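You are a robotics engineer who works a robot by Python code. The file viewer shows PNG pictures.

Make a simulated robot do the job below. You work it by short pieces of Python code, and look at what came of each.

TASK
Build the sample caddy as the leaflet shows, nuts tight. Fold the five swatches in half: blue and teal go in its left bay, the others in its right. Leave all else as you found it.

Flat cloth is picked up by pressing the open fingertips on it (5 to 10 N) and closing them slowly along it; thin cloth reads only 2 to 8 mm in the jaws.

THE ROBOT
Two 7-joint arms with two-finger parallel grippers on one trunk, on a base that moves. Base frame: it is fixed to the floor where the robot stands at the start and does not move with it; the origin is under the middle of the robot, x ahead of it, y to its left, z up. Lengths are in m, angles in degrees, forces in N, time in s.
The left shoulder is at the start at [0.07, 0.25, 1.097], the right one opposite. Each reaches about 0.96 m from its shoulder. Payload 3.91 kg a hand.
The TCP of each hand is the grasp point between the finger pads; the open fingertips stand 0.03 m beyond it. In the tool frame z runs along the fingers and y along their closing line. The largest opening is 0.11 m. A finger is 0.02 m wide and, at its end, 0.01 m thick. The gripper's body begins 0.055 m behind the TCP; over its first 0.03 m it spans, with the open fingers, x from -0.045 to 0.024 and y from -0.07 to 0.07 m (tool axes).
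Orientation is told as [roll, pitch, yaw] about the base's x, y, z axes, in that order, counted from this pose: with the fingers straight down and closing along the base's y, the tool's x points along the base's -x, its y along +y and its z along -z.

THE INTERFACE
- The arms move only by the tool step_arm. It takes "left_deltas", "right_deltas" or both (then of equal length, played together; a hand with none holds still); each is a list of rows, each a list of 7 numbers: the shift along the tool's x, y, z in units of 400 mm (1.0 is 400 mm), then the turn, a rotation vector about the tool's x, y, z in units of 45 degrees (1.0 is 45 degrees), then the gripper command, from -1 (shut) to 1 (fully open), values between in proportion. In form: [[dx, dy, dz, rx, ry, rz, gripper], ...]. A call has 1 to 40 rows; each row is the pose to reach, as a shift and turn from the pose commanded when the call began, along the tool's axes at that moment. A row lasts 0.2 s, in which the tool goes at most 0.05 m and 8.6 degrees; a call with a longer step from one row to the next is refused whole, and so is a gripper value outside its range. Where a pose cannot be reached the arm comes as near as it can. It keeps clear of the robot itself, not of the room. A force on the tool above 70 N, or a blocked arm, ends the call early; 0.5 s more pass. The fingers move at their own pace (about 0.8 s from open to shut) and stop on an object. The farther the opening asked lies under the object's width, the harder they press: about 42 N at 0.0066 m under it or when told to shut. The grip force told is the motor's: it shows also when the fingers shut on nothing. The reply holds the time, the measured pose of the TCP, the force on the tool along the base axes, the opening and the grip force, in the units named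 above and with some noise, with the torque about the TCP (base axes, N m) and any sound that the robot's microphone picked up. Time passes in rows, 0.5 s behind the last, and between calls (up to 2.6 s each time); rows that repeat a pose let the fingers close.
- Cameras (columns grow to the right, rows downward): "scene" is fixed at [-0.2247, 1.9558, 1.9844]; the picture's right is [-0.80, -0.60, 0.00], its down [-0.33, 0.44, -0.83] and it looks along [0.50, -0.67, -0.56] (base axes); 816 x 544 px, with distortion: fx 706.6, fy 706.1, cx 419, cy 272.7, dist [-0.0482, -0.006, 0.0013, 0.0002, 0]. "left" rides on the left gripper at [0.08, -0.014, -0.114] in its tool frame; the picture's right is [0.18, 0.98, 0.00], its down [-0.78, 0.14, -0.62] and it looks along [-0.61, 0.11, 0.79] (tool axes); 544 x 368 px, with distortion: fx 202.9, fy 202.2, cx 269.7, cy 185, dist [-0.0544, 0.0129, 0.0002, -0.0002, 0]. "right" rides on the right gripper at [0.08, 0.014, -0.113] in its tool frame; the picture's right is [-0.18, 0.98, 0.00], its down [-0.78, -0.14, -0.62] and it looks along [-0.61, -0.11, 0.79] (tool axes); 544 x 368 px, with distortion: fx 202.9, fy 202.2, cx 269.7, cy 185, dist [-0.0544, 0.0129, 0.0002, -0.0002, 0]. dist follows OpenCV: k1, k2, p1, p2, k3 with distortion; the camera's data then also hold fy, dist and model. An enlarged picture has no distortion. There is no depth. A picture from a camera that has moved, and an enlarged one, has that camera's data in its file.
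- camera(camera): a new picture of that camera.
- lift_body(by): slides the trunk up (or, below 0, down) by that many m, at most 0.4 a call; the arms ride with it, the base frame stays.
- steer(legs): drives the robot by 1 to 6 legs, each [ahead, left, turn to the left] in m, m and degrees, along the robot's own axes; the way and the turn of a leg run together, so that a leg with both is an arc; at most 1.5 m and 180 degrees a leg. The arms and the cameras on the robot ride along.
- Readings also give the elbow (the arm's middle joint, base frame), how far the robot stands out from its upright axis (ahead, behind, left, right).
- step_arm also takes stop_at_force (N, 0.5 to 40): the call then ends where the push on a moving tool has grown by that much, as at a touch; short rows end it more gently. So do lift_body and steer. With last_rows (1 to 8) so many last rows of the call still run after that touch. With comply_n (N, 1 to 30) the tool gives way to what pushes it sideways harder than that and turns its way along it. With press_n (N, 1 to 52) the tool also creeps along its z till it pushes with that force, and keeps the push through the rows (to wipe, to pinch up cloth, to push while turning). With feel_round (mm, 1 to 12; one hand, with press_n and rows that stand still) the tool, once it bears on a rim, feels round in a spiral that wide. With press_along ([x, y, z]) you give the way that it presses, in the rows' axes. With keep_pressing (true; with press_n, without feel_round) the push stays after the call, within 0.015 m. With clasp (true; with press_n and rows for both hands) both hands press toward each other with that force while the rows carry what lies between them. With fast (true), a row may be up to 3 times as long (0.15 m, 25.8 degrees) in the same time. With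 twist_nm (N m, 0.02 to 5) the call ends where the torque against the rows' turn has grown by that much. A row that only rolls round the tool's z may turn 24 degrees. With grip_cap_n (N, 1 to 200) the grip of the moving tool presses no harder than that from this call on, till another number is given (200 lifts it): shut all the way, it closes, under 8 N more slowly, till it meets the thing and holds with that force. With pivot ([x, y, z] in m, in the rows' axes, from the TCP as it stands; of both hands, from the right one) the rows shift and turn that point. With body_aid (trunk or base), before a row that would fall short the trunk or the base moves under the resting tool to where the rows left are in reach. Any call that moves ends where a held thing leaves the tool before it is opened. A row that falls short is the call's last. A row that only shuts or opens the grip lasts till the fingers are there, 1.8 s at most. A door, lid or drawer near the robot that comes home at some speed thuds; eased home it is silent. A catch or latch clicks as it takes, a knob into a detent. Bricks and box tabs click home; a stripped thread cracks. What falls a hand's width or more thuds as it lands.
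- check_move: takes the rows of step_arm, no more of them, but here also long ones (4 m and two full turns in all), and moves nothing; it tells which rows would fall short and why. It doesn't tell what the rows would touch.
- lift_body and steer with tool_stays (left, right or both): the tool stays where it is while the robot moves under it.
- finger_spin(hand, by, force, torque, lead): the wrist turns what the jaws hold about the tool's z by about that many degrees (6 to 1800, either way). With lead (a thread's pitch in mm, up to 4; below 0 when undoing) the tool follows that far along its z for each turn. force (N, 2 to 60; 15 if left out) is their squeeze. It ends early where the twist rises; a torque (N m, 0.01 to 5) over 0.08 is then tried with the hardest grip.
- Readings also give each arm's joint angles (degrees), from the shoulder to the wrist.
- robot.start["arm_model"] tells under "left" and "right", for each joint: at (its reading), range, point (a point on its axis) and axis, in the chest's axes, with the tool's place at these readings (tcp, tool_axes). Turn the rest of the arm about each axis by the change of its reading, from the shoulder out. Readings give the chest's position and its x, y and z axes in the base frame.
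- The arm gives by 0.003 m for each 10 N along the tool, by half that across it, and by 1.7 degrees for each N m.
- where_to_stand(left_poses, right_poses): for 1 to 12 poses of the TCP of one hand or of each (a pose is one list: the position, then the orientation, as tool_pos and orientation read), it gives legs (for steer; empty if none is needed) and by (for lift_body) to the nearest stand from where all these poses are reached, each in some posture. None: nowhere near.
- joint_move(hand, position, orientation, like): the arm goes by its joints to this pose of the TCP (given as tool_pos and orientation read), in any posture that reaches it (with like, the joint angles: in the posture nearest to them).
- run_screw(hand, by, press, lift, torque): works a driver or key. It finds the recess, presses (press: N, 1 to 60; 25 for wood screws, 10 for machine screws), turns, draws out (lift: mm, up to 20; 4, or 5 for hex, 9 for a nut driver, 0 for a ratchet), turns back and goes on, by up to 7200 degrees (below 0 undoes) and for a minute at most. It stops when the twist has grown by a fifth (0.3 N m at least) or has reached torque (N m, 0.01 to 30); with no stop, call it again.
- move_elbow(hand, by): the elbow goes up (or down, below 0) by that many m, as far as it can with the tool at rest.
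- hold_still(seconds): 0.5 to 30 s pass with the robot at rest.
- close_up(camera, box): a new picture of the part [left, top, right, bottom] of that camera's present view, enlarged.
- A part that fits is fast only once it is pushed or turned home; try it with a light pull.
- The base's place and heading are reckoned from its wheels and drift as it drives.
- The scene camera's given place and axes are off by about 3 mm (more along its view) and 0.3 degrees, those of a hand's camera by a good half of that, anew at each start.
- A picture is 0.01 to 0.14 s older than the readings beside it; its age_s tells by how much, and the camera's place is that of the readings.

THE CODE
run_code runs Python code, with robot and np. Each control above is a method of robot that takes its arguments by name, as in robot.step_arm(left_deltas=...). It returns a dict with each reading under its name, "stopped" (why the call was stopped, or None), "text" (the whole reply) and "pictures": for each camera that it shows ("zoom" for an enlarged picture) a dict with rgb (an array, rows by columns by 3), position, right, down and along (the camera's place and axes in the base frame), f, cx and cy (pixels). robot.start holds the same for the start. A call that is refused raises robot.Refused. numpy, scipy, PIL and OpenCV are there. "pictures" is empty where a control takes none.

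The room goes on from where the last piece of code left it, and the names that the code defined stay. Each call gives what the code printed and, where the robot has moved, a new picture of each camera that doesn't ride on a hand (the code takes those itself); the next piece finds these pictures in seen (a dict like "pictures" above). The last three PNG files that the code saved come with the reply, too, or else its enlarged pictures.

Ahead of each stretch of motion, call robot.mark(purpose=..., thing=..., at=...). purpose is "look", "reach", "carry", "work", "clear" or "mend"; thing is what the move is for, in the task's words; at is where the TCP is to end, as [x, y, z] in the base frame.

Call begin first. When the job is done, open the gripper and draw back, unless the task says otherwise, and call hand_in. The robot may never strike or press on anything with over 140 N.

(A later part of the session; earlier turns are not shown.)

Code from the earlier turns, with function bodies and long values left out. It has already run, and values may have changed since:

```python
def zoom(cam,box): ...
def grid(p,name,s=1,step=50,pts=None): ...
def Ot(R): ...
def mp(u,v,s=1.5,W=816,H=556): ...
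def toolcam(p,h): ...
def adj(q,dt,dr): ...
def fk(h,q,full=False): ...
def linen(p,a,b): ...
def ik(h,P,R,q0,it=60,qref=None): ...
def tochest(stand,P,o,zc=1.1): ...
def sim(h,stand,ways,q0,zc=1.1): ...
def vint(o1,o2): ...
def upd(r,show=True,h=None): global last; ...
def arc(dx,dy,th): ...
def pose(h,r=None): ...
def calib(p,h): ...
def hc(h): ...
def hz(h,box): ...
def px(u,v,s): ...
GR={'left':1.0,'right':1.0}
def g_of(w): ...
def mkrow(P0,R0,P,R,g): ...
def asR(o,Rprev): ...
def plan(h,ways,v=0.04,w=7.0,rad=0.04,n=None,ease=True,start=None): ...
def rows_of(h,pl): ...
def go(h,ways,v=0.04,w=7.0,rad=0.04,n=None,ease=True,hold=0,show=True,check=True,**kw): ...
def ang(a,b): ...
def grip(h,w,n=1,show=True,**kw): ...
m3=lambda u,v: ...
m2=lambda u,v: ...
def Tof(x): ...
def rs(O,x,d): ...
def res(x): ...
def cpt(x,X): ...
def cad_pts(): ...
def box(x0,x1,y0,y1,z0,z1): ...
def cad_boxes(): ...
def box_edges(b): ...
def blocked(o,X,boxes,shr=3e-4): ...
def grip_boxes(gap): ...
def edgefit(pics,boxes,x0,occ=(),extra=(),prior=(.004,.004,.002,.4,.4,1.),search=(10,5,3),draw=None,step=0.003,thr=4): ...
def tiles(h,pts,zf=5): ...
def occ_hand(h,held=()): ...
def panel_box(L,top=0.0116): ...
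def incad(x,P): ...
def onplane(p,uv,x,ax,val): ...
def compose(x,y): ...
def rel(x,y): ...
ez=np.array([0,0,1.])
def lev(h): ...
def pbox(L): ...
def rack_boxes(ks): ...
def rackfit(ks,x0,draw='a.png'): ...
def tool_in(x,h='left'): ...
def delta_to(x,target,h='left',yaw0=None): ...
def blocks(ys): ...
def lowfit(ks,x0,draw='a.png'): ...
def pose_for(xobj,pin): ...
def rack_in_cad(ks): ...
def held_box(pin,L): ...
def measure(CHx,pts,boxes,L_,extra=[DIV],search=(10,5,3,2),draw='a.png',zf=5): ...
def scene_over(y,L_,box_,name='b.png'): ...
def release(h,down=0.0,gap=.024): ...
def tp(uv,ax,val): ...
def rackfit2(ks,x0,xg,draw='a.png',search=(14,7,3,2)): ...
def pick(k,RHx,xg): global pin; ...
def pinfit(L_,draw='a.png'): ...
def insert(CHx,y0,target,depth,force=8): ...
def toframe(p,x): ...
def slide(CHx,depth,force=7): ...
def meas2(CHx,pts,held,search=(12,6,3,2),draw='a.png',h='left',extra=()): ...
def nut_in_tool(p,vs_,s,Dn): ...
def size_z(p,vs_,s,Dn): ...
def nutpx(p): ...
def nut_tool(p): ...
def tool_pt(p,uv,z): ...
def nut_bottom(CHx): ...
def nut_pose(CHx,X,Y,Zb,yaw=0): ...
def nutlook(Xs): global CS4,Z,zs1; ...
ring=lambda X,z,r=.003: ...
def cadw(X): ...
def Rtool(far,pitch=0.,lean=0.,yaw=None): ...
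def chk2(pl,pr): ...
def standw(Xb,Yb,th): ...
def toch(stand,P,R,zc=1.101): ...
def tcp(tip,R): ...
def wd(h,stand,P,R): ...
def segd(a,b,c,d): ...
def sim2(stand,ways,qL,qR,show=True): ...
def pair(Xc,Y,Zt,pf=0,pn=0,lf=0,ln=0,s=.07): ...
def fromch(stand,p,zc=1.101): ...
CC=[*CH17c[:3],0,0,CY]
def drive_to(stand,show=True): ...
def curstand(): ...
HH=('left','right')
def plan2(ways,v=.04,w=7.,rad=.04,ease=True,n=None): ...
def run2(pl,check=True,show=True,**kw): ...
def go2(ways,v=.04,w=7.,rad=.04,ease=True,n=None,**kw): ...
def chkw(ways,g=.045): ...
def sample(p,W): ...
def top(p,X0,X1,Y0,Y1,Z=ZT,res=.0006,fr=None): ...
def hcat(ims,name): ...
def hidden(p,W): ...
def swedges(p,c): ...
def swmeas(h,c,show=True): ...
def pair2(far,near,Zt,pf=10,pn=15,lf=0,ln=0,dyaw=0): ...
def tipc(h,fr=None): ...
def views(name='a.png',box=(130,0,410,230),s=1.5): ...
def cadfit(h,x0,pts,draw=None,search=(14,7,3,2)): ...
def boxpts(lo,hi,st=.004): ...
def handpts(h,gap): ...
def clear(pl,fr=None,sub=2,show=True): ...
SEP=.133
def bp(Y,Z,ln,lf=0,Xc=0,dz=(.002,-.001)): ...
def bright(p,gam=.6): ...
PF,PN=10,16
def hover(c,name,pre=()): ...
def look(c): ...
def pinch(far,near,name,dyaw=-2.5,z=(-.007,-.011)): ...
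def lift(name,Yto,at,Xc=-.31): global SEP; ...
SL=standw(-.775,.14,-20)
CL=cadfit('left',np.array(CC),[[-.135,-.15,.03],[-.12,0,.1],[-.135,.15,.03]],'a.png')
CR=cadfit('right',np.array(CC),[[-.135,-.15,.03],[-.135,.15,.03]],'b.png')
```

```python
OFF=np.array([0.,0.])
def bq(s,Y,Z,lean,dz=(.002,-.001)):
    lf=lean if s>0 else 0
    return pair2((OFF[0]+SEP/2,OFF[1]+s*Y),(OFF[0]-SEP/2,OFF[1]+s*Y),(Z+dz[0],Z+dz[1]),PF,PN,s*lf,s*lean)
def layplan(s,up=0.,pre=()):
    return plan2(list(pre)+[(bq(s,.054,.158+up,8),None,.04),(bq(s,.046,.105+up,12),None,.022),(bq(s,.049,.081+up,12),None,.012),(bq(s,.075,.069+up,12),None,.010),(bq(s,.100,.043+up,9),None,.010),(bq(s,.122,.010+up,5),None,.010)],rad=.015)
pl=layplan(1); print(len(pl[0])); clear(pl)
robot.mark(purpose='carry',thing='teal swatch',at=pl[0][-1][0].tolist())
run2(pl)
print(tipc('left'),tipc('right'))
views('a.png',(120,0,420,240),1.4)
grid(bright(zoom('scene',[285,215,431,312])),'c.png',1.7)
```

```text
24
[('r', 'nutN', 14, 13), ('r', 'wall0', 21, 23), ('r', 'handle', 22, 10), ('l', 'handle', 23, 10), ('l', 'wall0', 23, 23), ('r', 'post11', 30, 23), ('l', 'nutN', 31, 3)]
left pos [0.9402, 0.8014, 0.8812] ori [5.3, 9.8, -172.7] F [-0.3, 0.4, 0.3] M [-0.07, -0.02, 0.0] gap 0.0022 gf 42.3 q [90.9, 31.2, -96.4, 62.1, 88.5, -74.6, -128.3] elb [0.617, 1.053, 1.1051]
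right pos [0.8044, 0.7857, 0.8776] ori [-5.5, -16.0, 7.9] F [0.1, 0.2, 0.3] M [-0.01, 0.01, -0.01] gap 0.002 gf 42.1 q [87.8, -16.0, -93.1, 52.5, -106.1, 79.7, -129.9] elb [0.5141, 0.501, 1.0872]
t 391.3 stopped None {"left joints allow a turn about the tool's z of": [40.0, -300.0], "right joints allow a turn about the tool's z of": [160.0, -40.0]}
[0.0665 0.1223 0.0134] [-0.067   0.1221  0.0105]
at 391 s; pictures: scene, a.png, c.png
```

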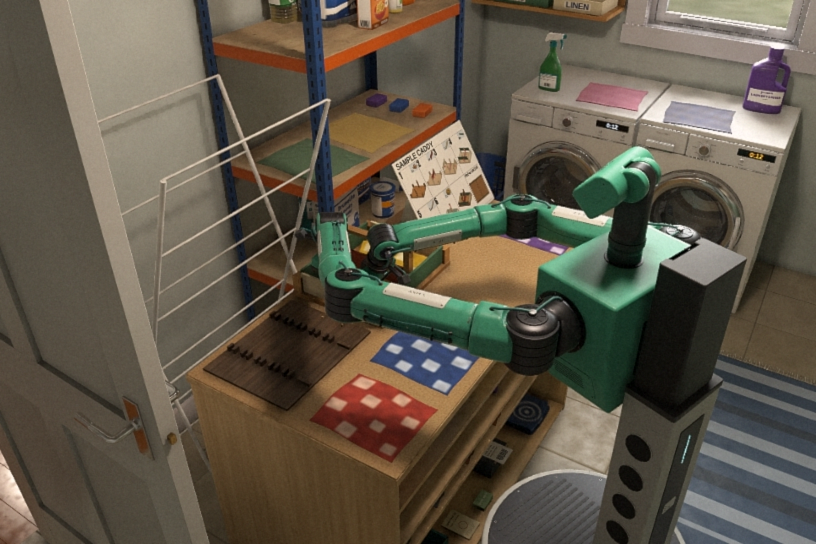

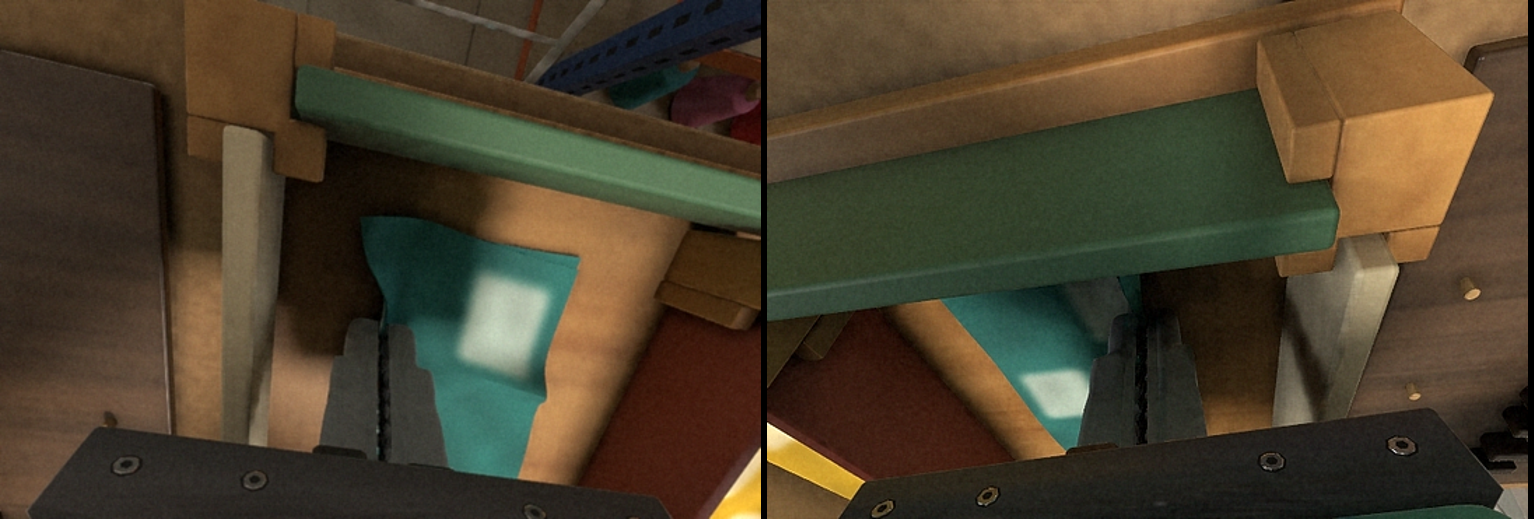

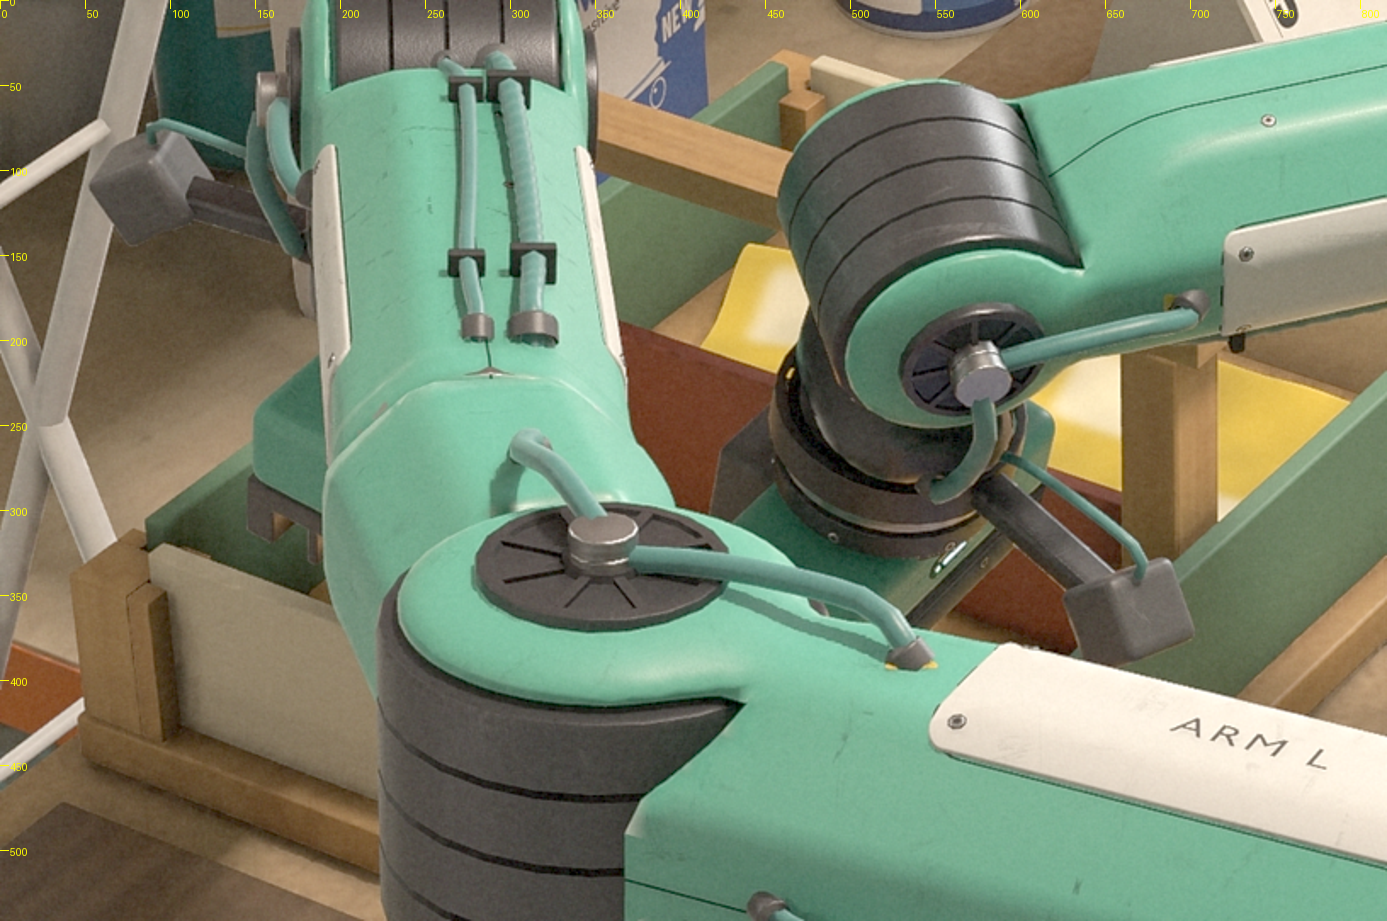

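```python
hcat([top(bright(hc(h)),-.15,.15,-.0,.21,Z=.06,res=.0004) for h in HH],'b.png')
grid(bright(hz('left',[245,85,365,195])),'a.png',2.2)
```

```text
at 391 s; pictures: b.png, a.png
```

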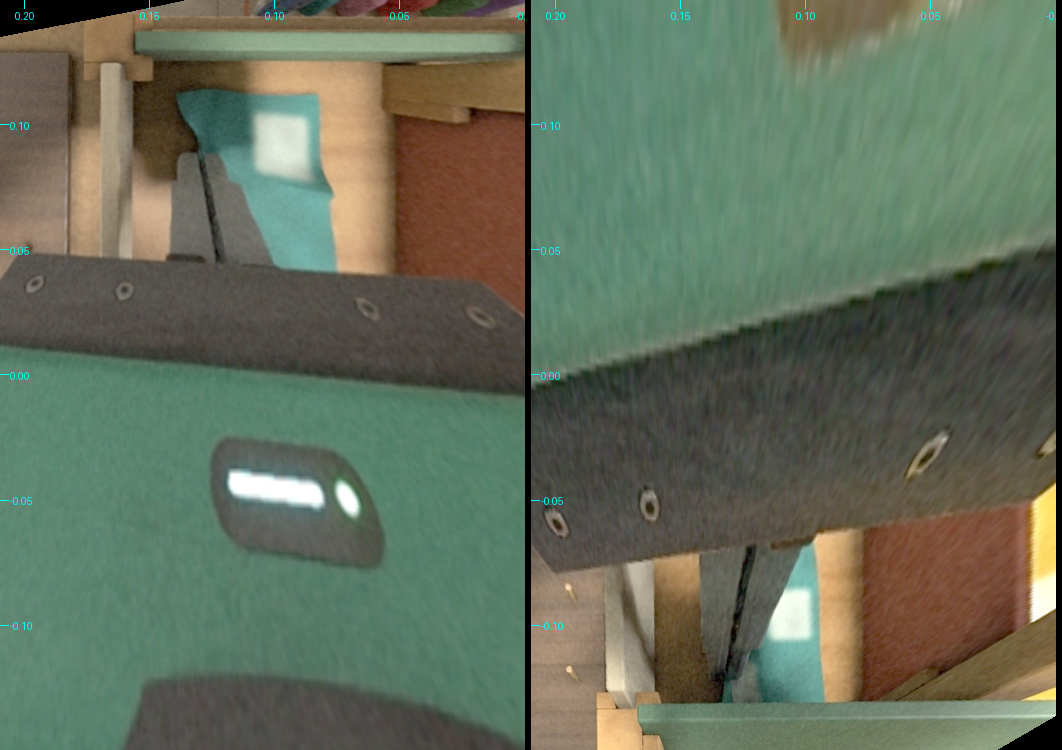

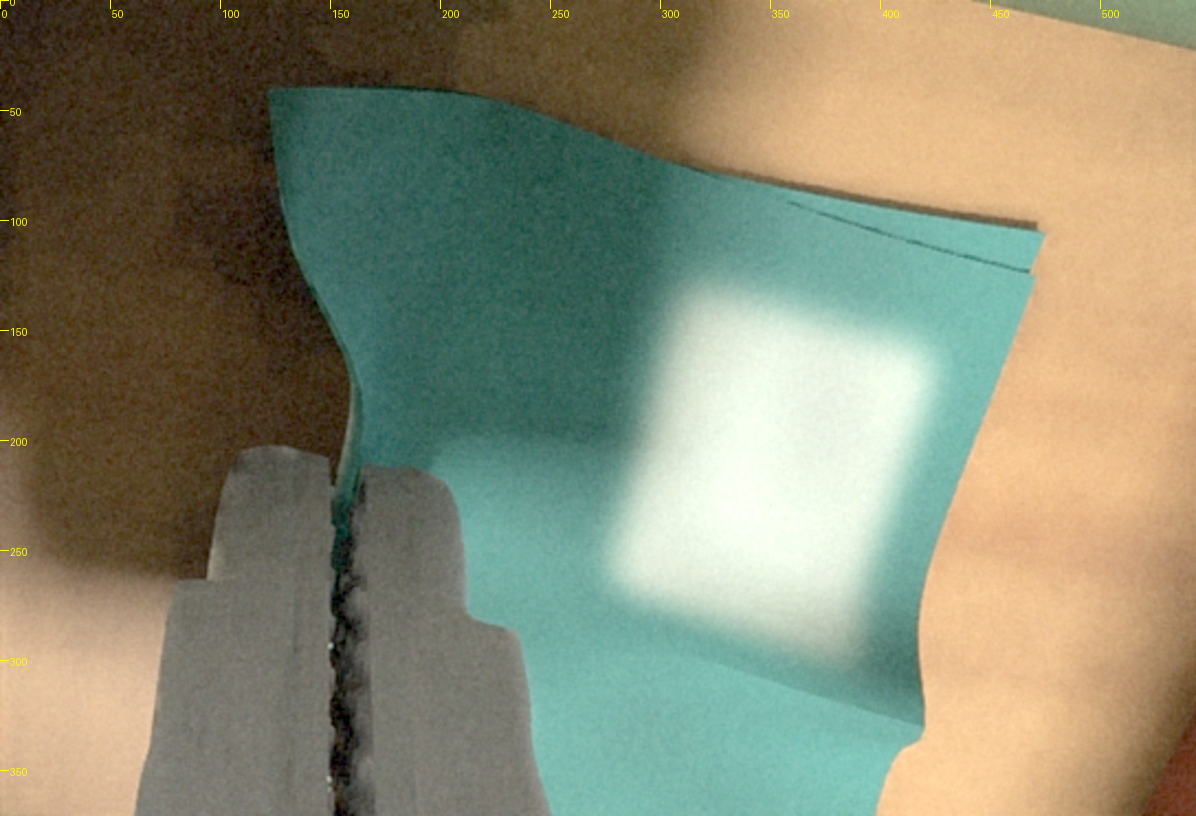

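```python
def relplan(s,up=0.,dy=(0,0),after=()):
    def b(Y,Z,lean,k=1):
        lf=lean if s>0 else 0
        return pair2((OFF[0]+SEP/2,OFF[1]+s*(Y+k*dy[0])),(OFF[0]-SEP/2,OFF[1]+s*(Y+k*dy[1])),(Z+up+.002,Z+up-.001),PF,PN,s*lf,s*lean)
    R1=[(b(.127,.010,2,.3),.014,.01)]
    R2=[(b(.136,.018,0),None,.012),(b(.136,.045,0),None,.02),(b(.115,.125-up,0),.02,.035)]
    p1=[[p[-1]]*2 for p in plan2(R1,n=1)]
    p2=[[(P,R,max(g,g_of(.014))) for P,R,g in p][1:] for p in plan2(R1+R2+list(after),rad=.03)]
    return [a+b_ for a,b_ in zip(p1,p2)]
def hovpose(c): return pair2((c[0]+.07,c[1]-.007),(c[0]-.07,c[1]+.007),.025,PF,PN,dyaw=-2.5)
cb=[-.313,.215]
aft=[(pair2((-.19,.19),(-.33,.2),.125,PF,PN),.045),(hovpose(cb),.045)]
pl=relplan(1,dy=(-.005,.001),after=aft); clear(pl); print(len(pl[0]),[np.round(incad(CC,P+R[:,2]*.03),3).tolist() for P,R,g in pl[0]])
print(robot.check_move(**{h+'_deltas':rows_of(h,p) for h,p in zip(HH,pl)})['text'])
```

```text
[('r', 'wall0', 6, 3), ('l', 'wall0', 13, 3), ('r', 'post11', 29, 0), ('r', 'wall3', 32, 0), ('r', 'post10', 35, 2), ('r', 'post7', 38, 1), ('r', 'post8', 40, 1)]
18 [[0.067, 0.125, 0.012], [0.067, 0.125, 0.012], [0.067, 0.13, 0.023], [0.067, 0.131, 0.041], [0.067, 0.125, 0.068], [0.066, 0.117, 0.1], [0.056, 0.114, 0.122], [0.025, 0.123, 0.127], [-0.01, 0.134, 0.126], [-0.046, 0.145, 0.126], [-0.082, 0.156, 0.126], [-0.117, 0.167, 0.126], [-0.153, 0.178, 0.125], [-0.185, 0.189, 0.119], [-0.207, 0.196, 0.093], [-0.224, 0.202, 0.06], [-0.237, 0.206, 0.037], [-0.243, 0.208, 0.025]]
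every row is in reach
at 391 s; pictures: scene
```

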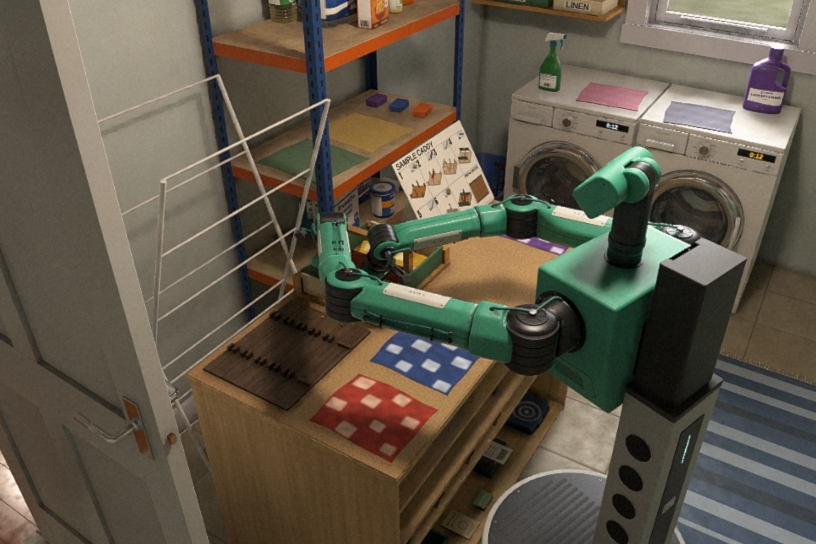

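```python
def letgo(s,name,up=0.,dy=(0,0)):
    pl=relplan(s,up,dy); clear(pl)
    robot.mark(purpose='clear',thing=name+' swatch',at=pl[0][-1][0].tolist()); run2(pl)
    views('a.png',(120,0,420,240),1.4)
    hcat([top(bright(hc(h)),-.15,.15,*((-.02,.19) if s>0 else(-.19,.02)),Z=.004+up,res=.0004) for h in HH],'b.png')
letgo(1,'teal',dy=(-.005,.001))
```

```text
[('r', 'wall0', 6, 3), ('l', 'wall0', 12, 3), ('r', 'post11', 29, 0), ('r', 'wall3', 32, 0), ('r', 'post10', 35, 2), ('r', 'post7', 38, 1), ('r', 'post8', 40, 1)]
left pos [0.9415, 0.7862, 0.9957] ori [-0.2, 10.2, -173.4] F [-0.4, 0.3, 0.1] M [-0.03, -0.04, 0.0] gap 0.0196 gf 0.1 q [100.6, 26.4, -97.1, 57.7, 90.8, -86.5, -129.2] elb [0.6191, 1.021, 1.1672]
right pos [0.8064, 0.7765, 0.9916] ori [0.4, -15.8, 6.7] F [0.2, -0.1, 0.2] M [0.02, 0.03, 0.01] gap 0.0211 gf 0.1 q [95.3, -12.7, -84.8, 54.7, -99.8, 84.8, -132.5] elb [0.5141, 0.478, 1.139]
t 393.5 stopped None {"left joints allow a turn about the tool's z of": [40.0, -300.0], "right joints allow a turn about the tool's z of": [100.0, -30.0]}
at 394 s; pictures: scene, a.png, b.png
```

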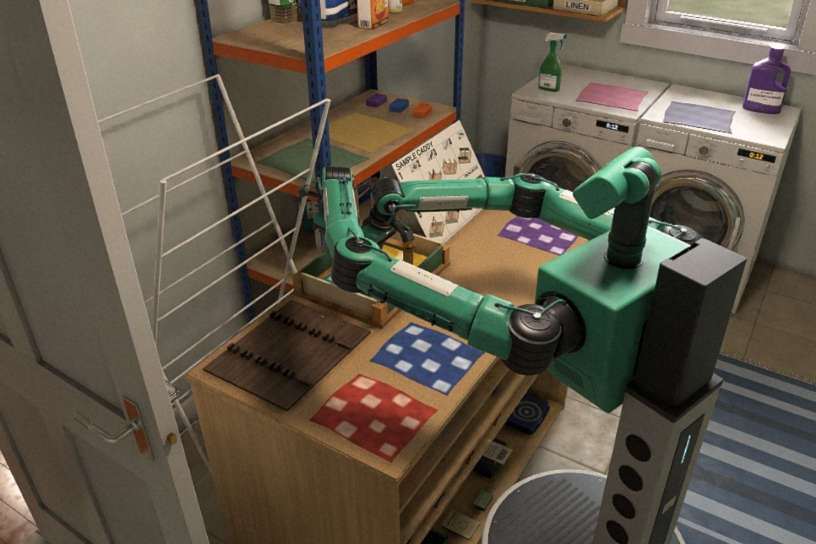

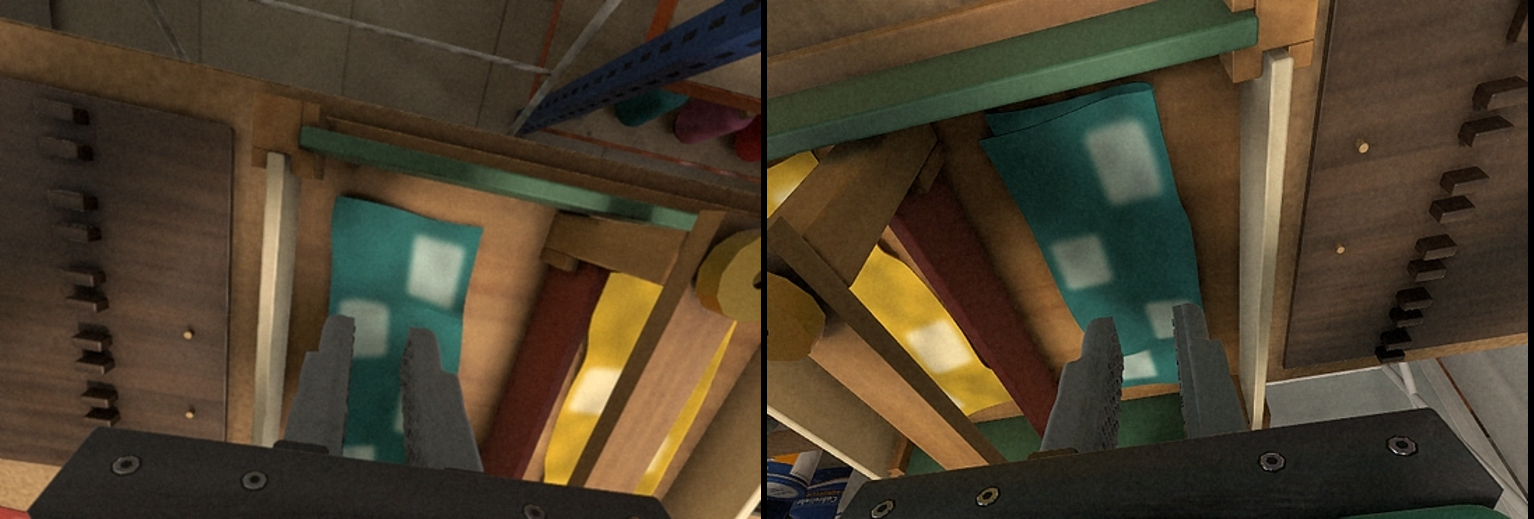

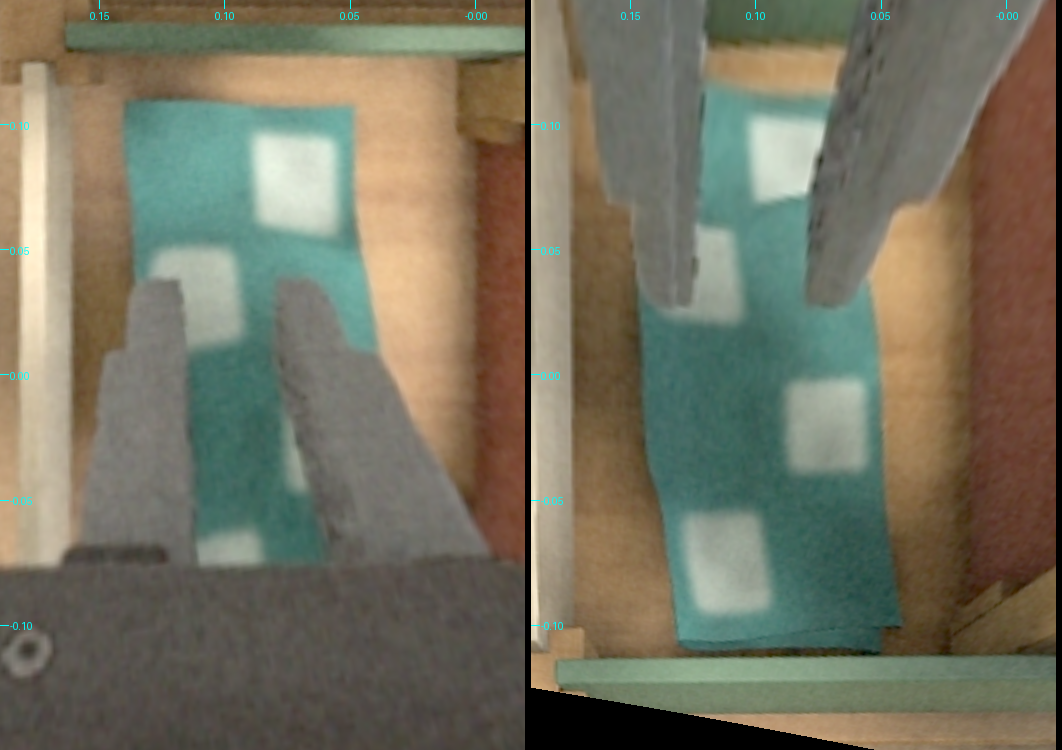

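```python
def hover(c,name,pre=()):
    A=hovpose(c); pl=plan2(list(pre)+[(A,.045)],rad=.06); clear(pl)
    robot.mark(purpose='reach',thing=name+' swatch',at=A[0][0].tolist()); run2(pl)
    return look(c)
E=hover(cb,'blue',[(pair2((-.19,.19),(-.33,.2),.125,PF,PN),.045)])
```

```text
[('r', 'wall3', 62, 1), ('l', 'wall3', 63, 7), ('r', 'wall0', 63, 1), ('l', 'post7', 64, 9), ('l', 'wall0', 64, 4), ('l', 'post8', 64, 9), ('l', 'post9', 64, 9)]
left pos [0.6231, 0.8485, 0.8925] ori [0.0, 9.9, -176.0] F [-0.4, 0.0, -0.1] M [0.01, -0.05, 0.02] gap 0.0446 gf 0.2 q [98.0, 56.1, -102.6, 129.2, 79.3, -82.9, -88.9] elb [0.5361, 1.207, 1.1309]
right pos [0.4798, 0.8477, 0.8907] ori [-0.1, -16.2, 3.9] F [0.4, 0.0, 0.3] M [0.01, 0.06, 0.02] gap 0.045 gf 0.0 q [89.2, -13.4, -93.5, 108.1, -108.0, 91.2, -75.3] elb [0.5158, 0.4831, 1.0951]
t 397.1 stopped None {"left joints allow a turn about the tool's z of": [80.0, -260.0], "right joints allow a turn about the tool's z of": [260.0, -100.0]}
left L [ nan  nan  nan  nan  nan  nan  nan 304. 303. 303. 304.]
left R [ nan  nan  nan  nan  nan  nan  nan  nan  nan 117. 118.]
left far [-200. -198. -195. -192. -191. -190. -190. -192. -193. -194. -194.]
left near [nan nan nan nan nan nan nan nan nan nan nan]
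   midY [  nan   nan   nan   nan   nan   nan   nan   nan   nan 210.  210.8] width 0.186 midX [nan nan nan nan nan nan nan nan nan nan nan]
right L [316. 315. 314. 314.  nan  nan  nan  nan  nan  nan  nan]
right R [134. 134. 133.  nan  nan  nan  nan  nan  nan  nan  nan]
right far [nan nan nan nan nan nan nan nan nan nan nan]
right near [-426. -424. -423. -423. -423. -424. -424. -423. -422. -421. -422.]
   midY [225.  224.4 223.6   nan   nan   nan   nan   nan   nan   nan   nan] width 0.181 midX [nan nan nan nan nan nan nan nan nan nan nan]
at 397 s; pictures: scene, a.png
```

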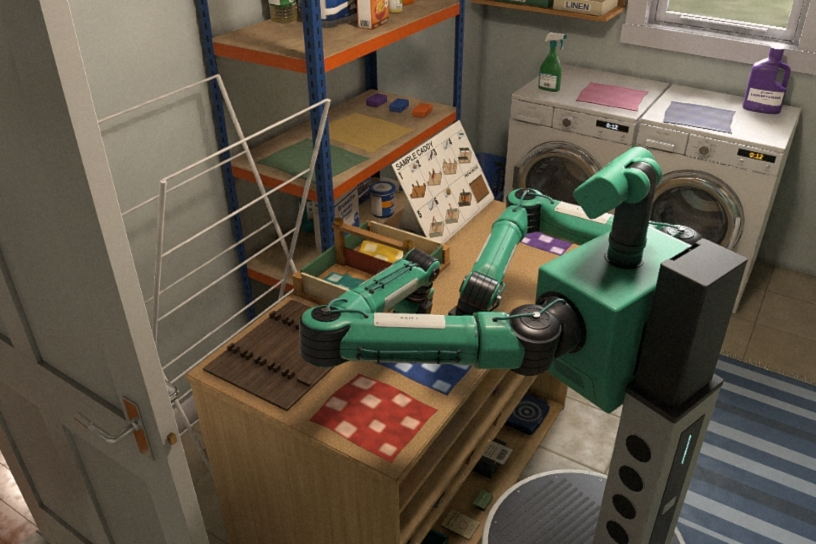

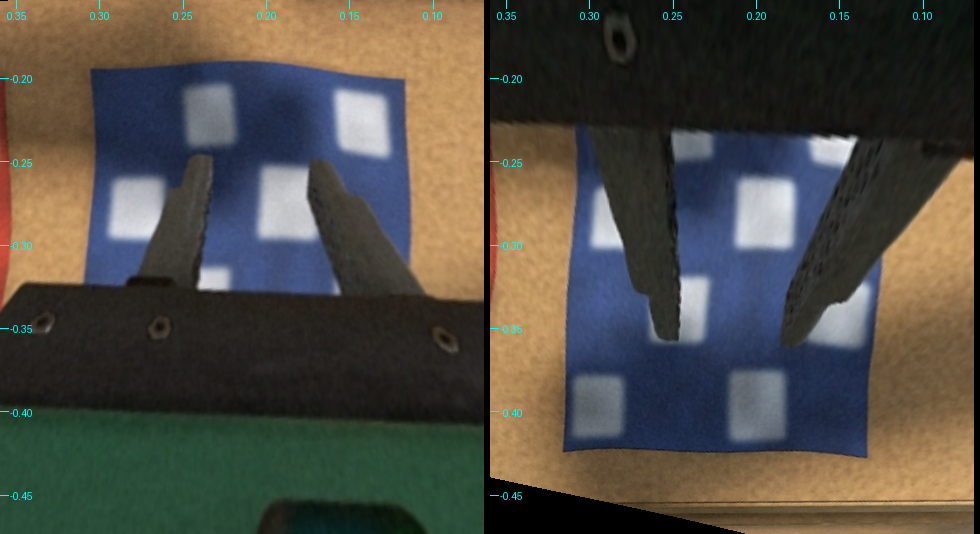

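```python
pinch((-.239,.206),(-.381,.219),'blue')
```

```text
left pos [0.6287, 0.8479, 0.856] ori [-0.1, 10.4, -175.9] F [0.2, 2.3, 5.8] M [0.05, -0.06, 0.02] gap 0.0022 gf 42.4 q [93.9, 55.3, -104.4, 127.6, 73.9, -80.2, -88.3] elb [0.5401, 1.2019, 1.114]
right pos [0.4839, 0.8449, 0.8503] ori [0.1, -16.0, 3.8] F [-0.8, -0.6, 6.5] M [-0.05, 0.1, 0.01] gap 0.002 gf 42.4 q [85.8, -12.9, -97.7, 107.0, -111.9, 88.5, -75.6] elb [0.5151, 0.4802, 1.0711]
t 403.0 stopped None {'left_mean force': [-0.75, 0.1, 6.04], 'right_mean force': [-0.22, 0.06, 6.15], "left joints allow a turn about the tool's z of": [80.0, -260.0], "right joints allow a turn about the tool's z of": [260.0, -100.0]}
[-0.2374  0.2062 -0.0119] [-0.3788  0.2195 -0.0169]
at 403 s; pictures: scene, b.png, a.png
```

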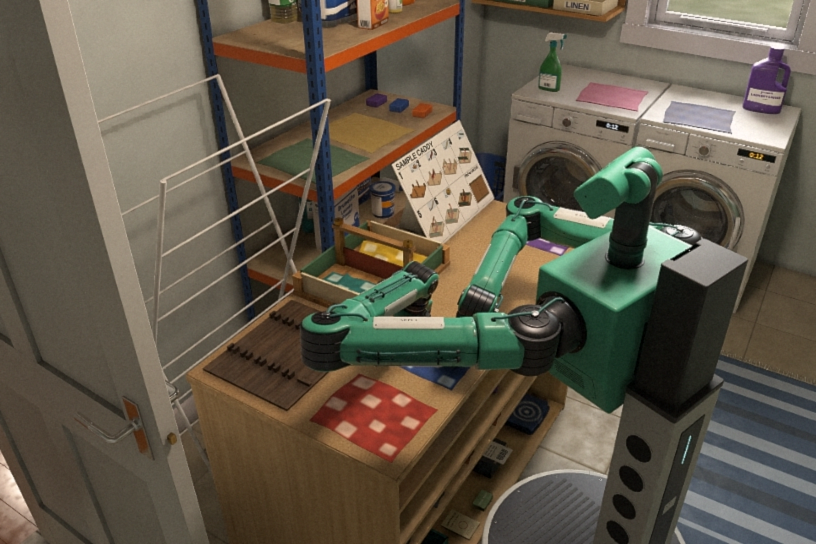

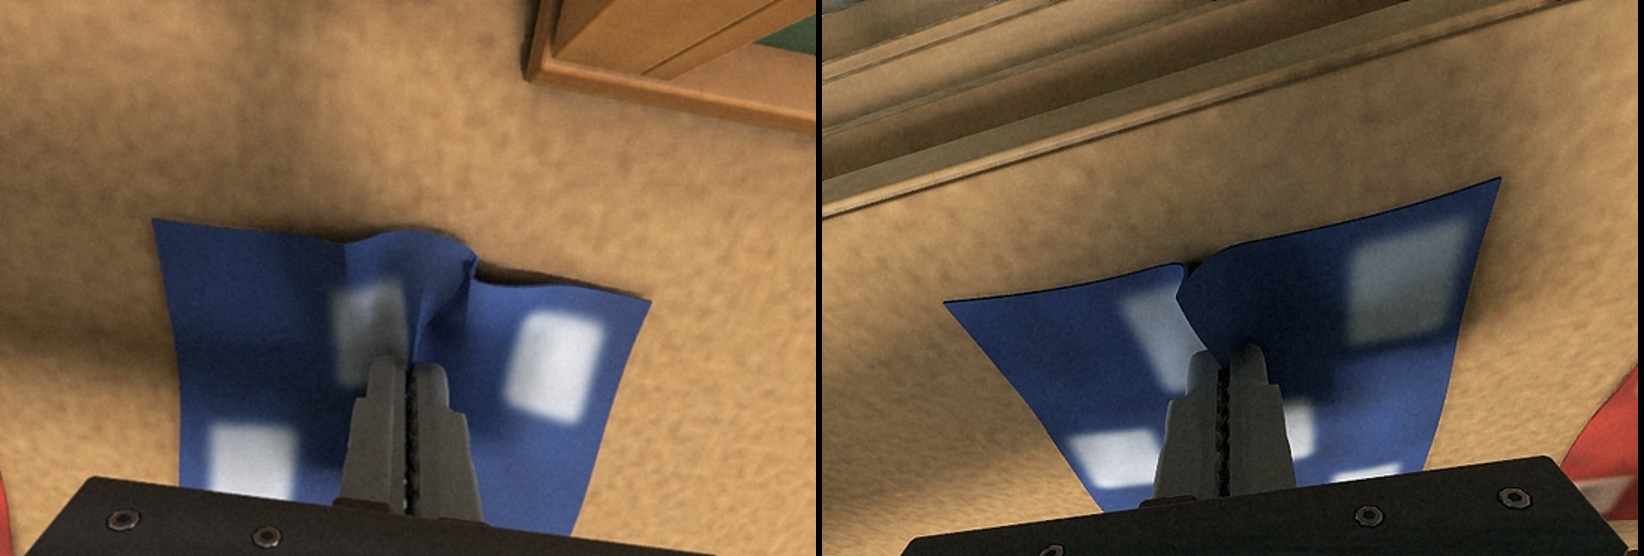

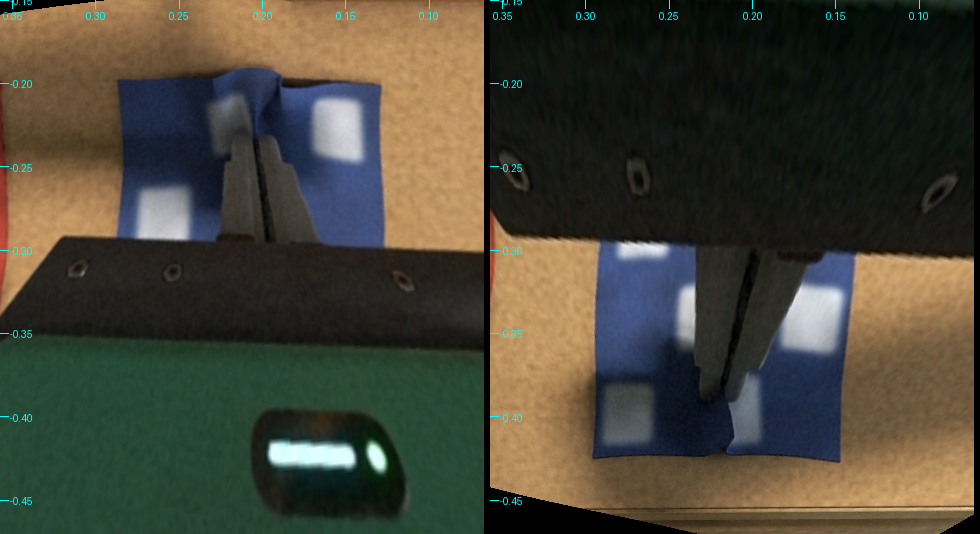

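```python
lift('blue',.075,[.065,.122,.05],Xc=-.30)
views('b.png',(120,0,420,240),1.4)
```

```text
[('l', 'post7', 80, 0), ('l', 'post8', 84, 4), ('l', 'post9', 85, 4), ('l', 'wall0', 89, 0), ('l', 'wall3', 90, 0), ('l', 'post10', 97, 0), ('l', 'post11', 100, 0)]
left pos [0.6504, 0.718, 1.0305] ori [0.0, 9.7, -173.7] F [-0.4, 0.0, 0.2] M [0.0, -0.02, -0.02] gap 0.0022 gf 42.2 q [108.2, 34.9, -92.7, 112.4, 96.6, -92.7, -83.5] elb [0.594, 1.0809, 1.2061]
right pos [0.5111, 0.7019, 1.0255] ori [0.0, -15.9, 6.7] F [0.5, 0.2, -0.3] M [-0.01, 0.05, -0.02] gap 0.002 gf 41.5 q [97.3, 9.2, -77.8, 120.0, -93.5, 98.1, -89.7] elb [0.4899, 0.3279, 1.156]
t 405.7 stopped None {"left joints allow a turn about the tool's z of": [80.0, -260.0], "right joints allow a turn about the tool's z of": [260.0, -80.0]}
SEP 0.13697889495651447
at 406 s; pictures: scene, b.png
```

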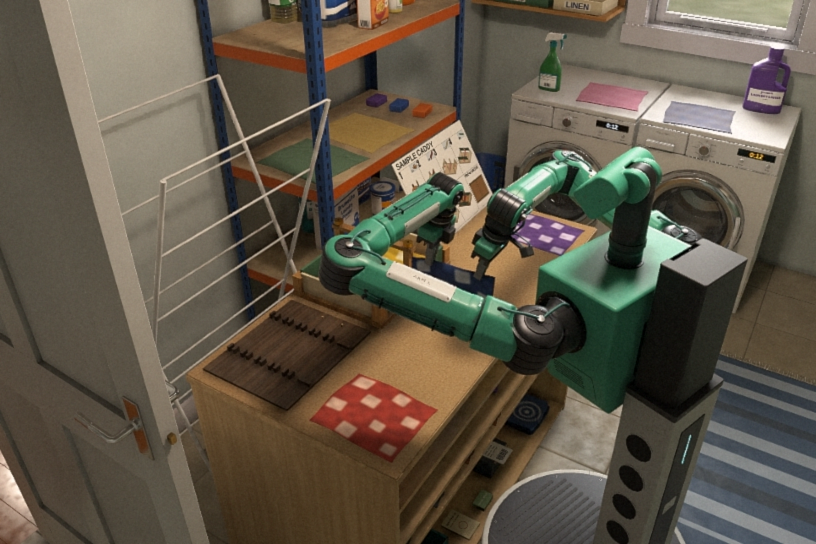

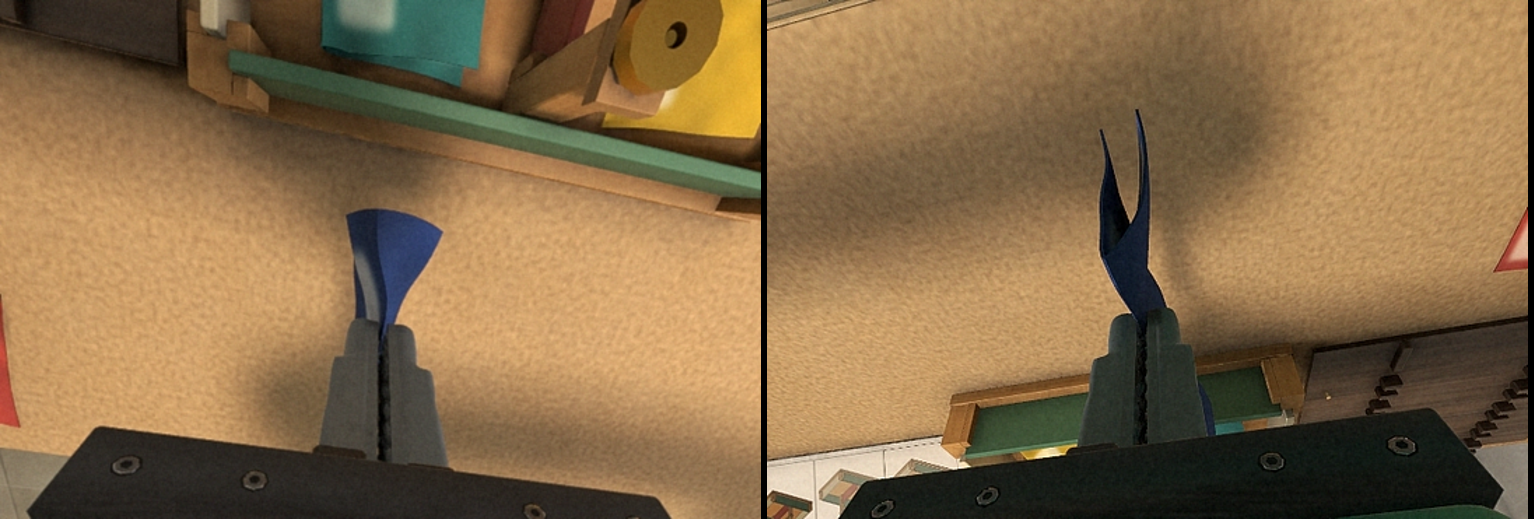

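```python
OFF=np.array([.001,-.001])
pl=layplan(1,.008); print(len(pl[0])); clear(pl)
robot.mark(purpose='carry',thing='blue swatch',at=pl[0][-1][0].tolist())
run2(pl)
print(tipc('left'),tipc('right'))
views('a.png',(120,0,420,240),1.4)
grid(bright(hz('left',[235,75,365,195])),'b.png',2.2)
```

```text
24
[('r', 'nutN', 20, 14), ('r', 'handle', 21, 10), ('l', 'handle', 22, 10), ('r', 'wall0', 24, 23), ('l', 'wall0', 24, 23), ('r', 'post11', 32, 23), ('r', 'post13', 33, 11)]
left pos [0.9431, 0.8009, 0.8874] ori [5.2, 10.1, -172.6] F [-1.1, 0.1, 0.2] M [-0.04, -0.05, 0.0] gap 0.002 gf 42.1 q [90.9, 30.9, -95.7, 61.5, 88.1, -75.1, -128.6] elb [0.6181, 1.0512, 1.1071]
right pos [0.8047, 0.7837, 0.8847] ori [-5.3, -16.0, 8.0] F [1.2, 0.1, 0.3] M [0.04, 0.07, 0.01] gap 0.002 gf 41.2 q [87.5, -15.5, -91.4, 52.9, -107.3, 80.8, -130.3] elb [0.515, 0.498, 1.0859]
t 411.9 stopped None {"left joints allow a turn about the tool's z of": [40.0, -300.0], "right joints allow a turn about the tool's z of": [310.0, -40.0]}
[0.0695 0.1215 0.0196] [-0.0669  0.1202  0.0176]
at 412 s; pictures: scene, a.png, b.png
```

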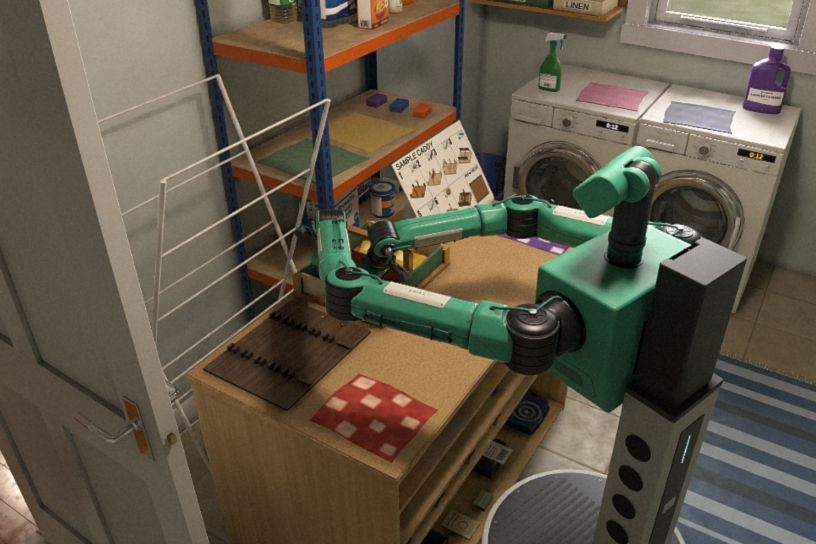

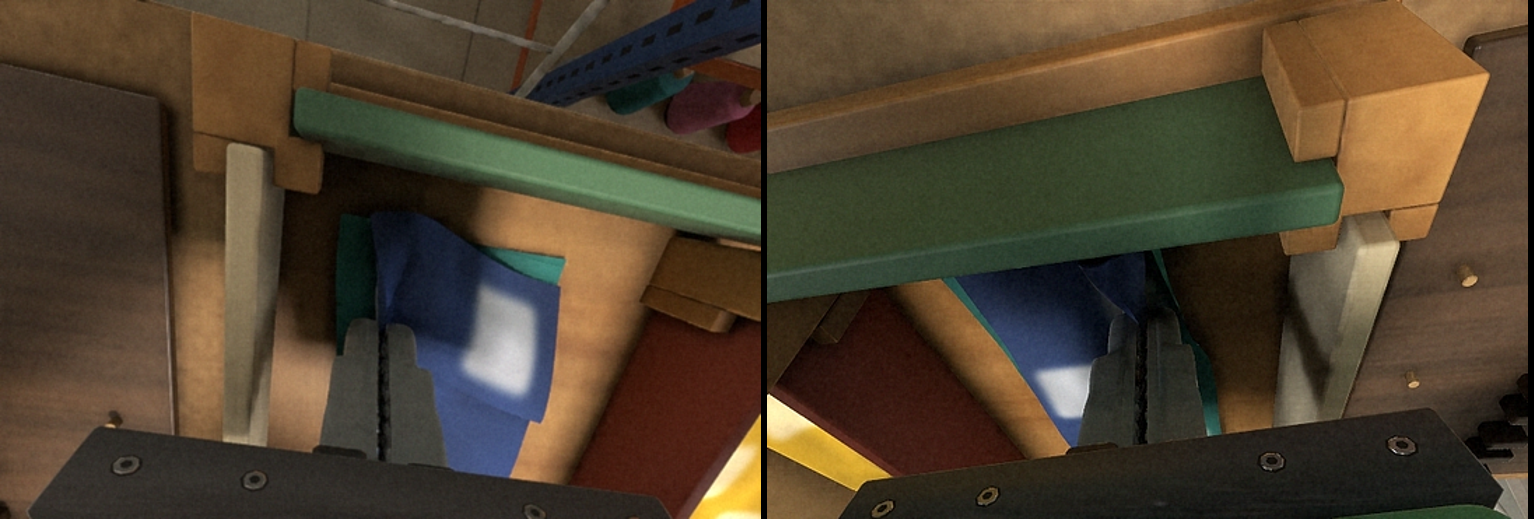

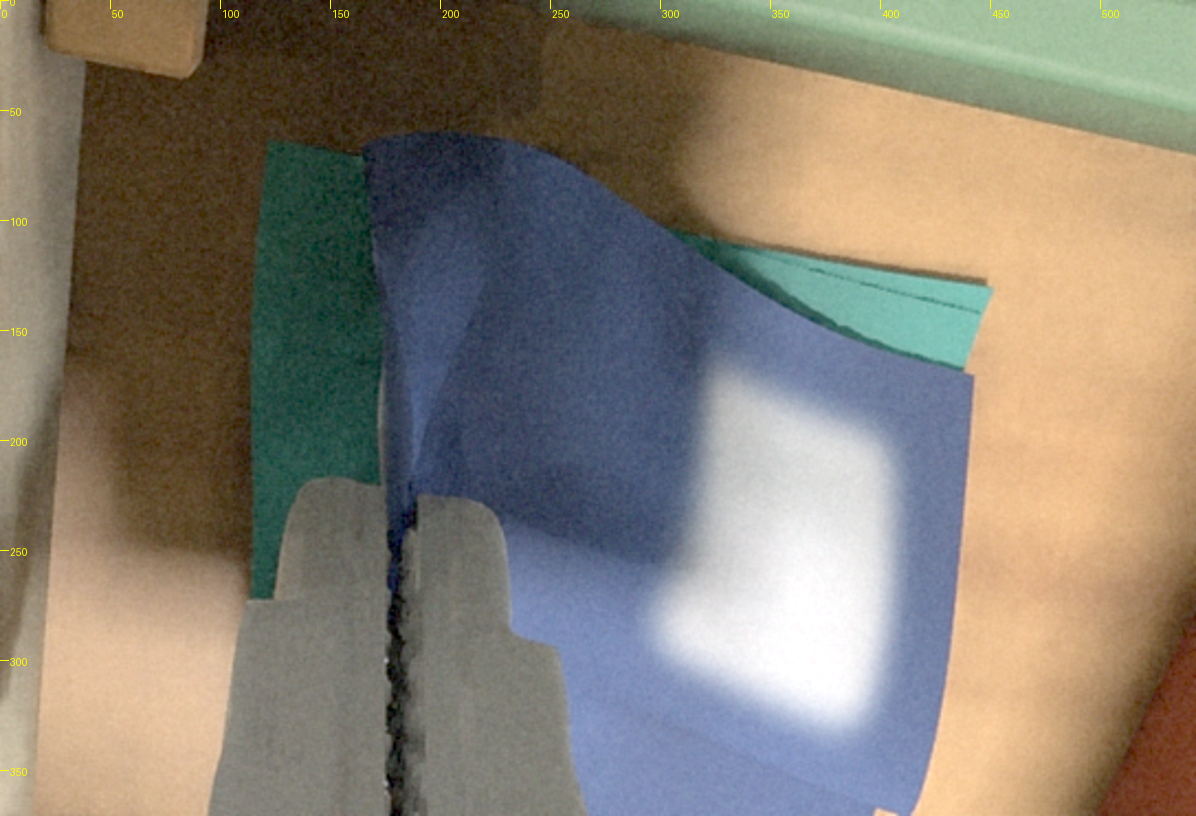

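```python
letgo(1,'blue',up=.008,dy=(-.002,.002))
```

```text
[('r', 'wall0', 6, 3), ('l', 'wall0', 11, 3), ('r', 'post11', 30, 1), ('r', 'post10', 36, 2), ('r', 'wall3', 38, 1), ('r', 'post7', 40, 1), ('l', 'post24', 40, 3)]
left pos [0.9455, 0.7884, 0.9951] ori [0.2, 9.8, -173.2] F [-0.6, 0.0, 0.4] M [0.01, -0.06, 0.0] gap 0.02 gf 0.1 q [99.6, 26.2, -95.5, 56.3, 90.0, -87.1, -130.0] elb [0.6199, 1.0198, 1.1619]
right pos [0.8047, 0.7772, 0.9909] ori [-0.2, -15.9, 6.4] F [0.7, 0.5, -0.1] M [-0.06, 0.11, -0.01] gap 0.02 gf 0.0 q [94.8, -12.9, -84.3, 55.0, -101.2, 85.6, -131.7] elb [0.5149, 0.479, 1.1369]
t 414.0 stopped None {"left joints allow a turn about the tool's z of": [40.0, -300.0], "right joints allow a turn about the tool's z of": [100.0, -30.0]}
at 414 s; pictures: scene, a.png, b.png
```

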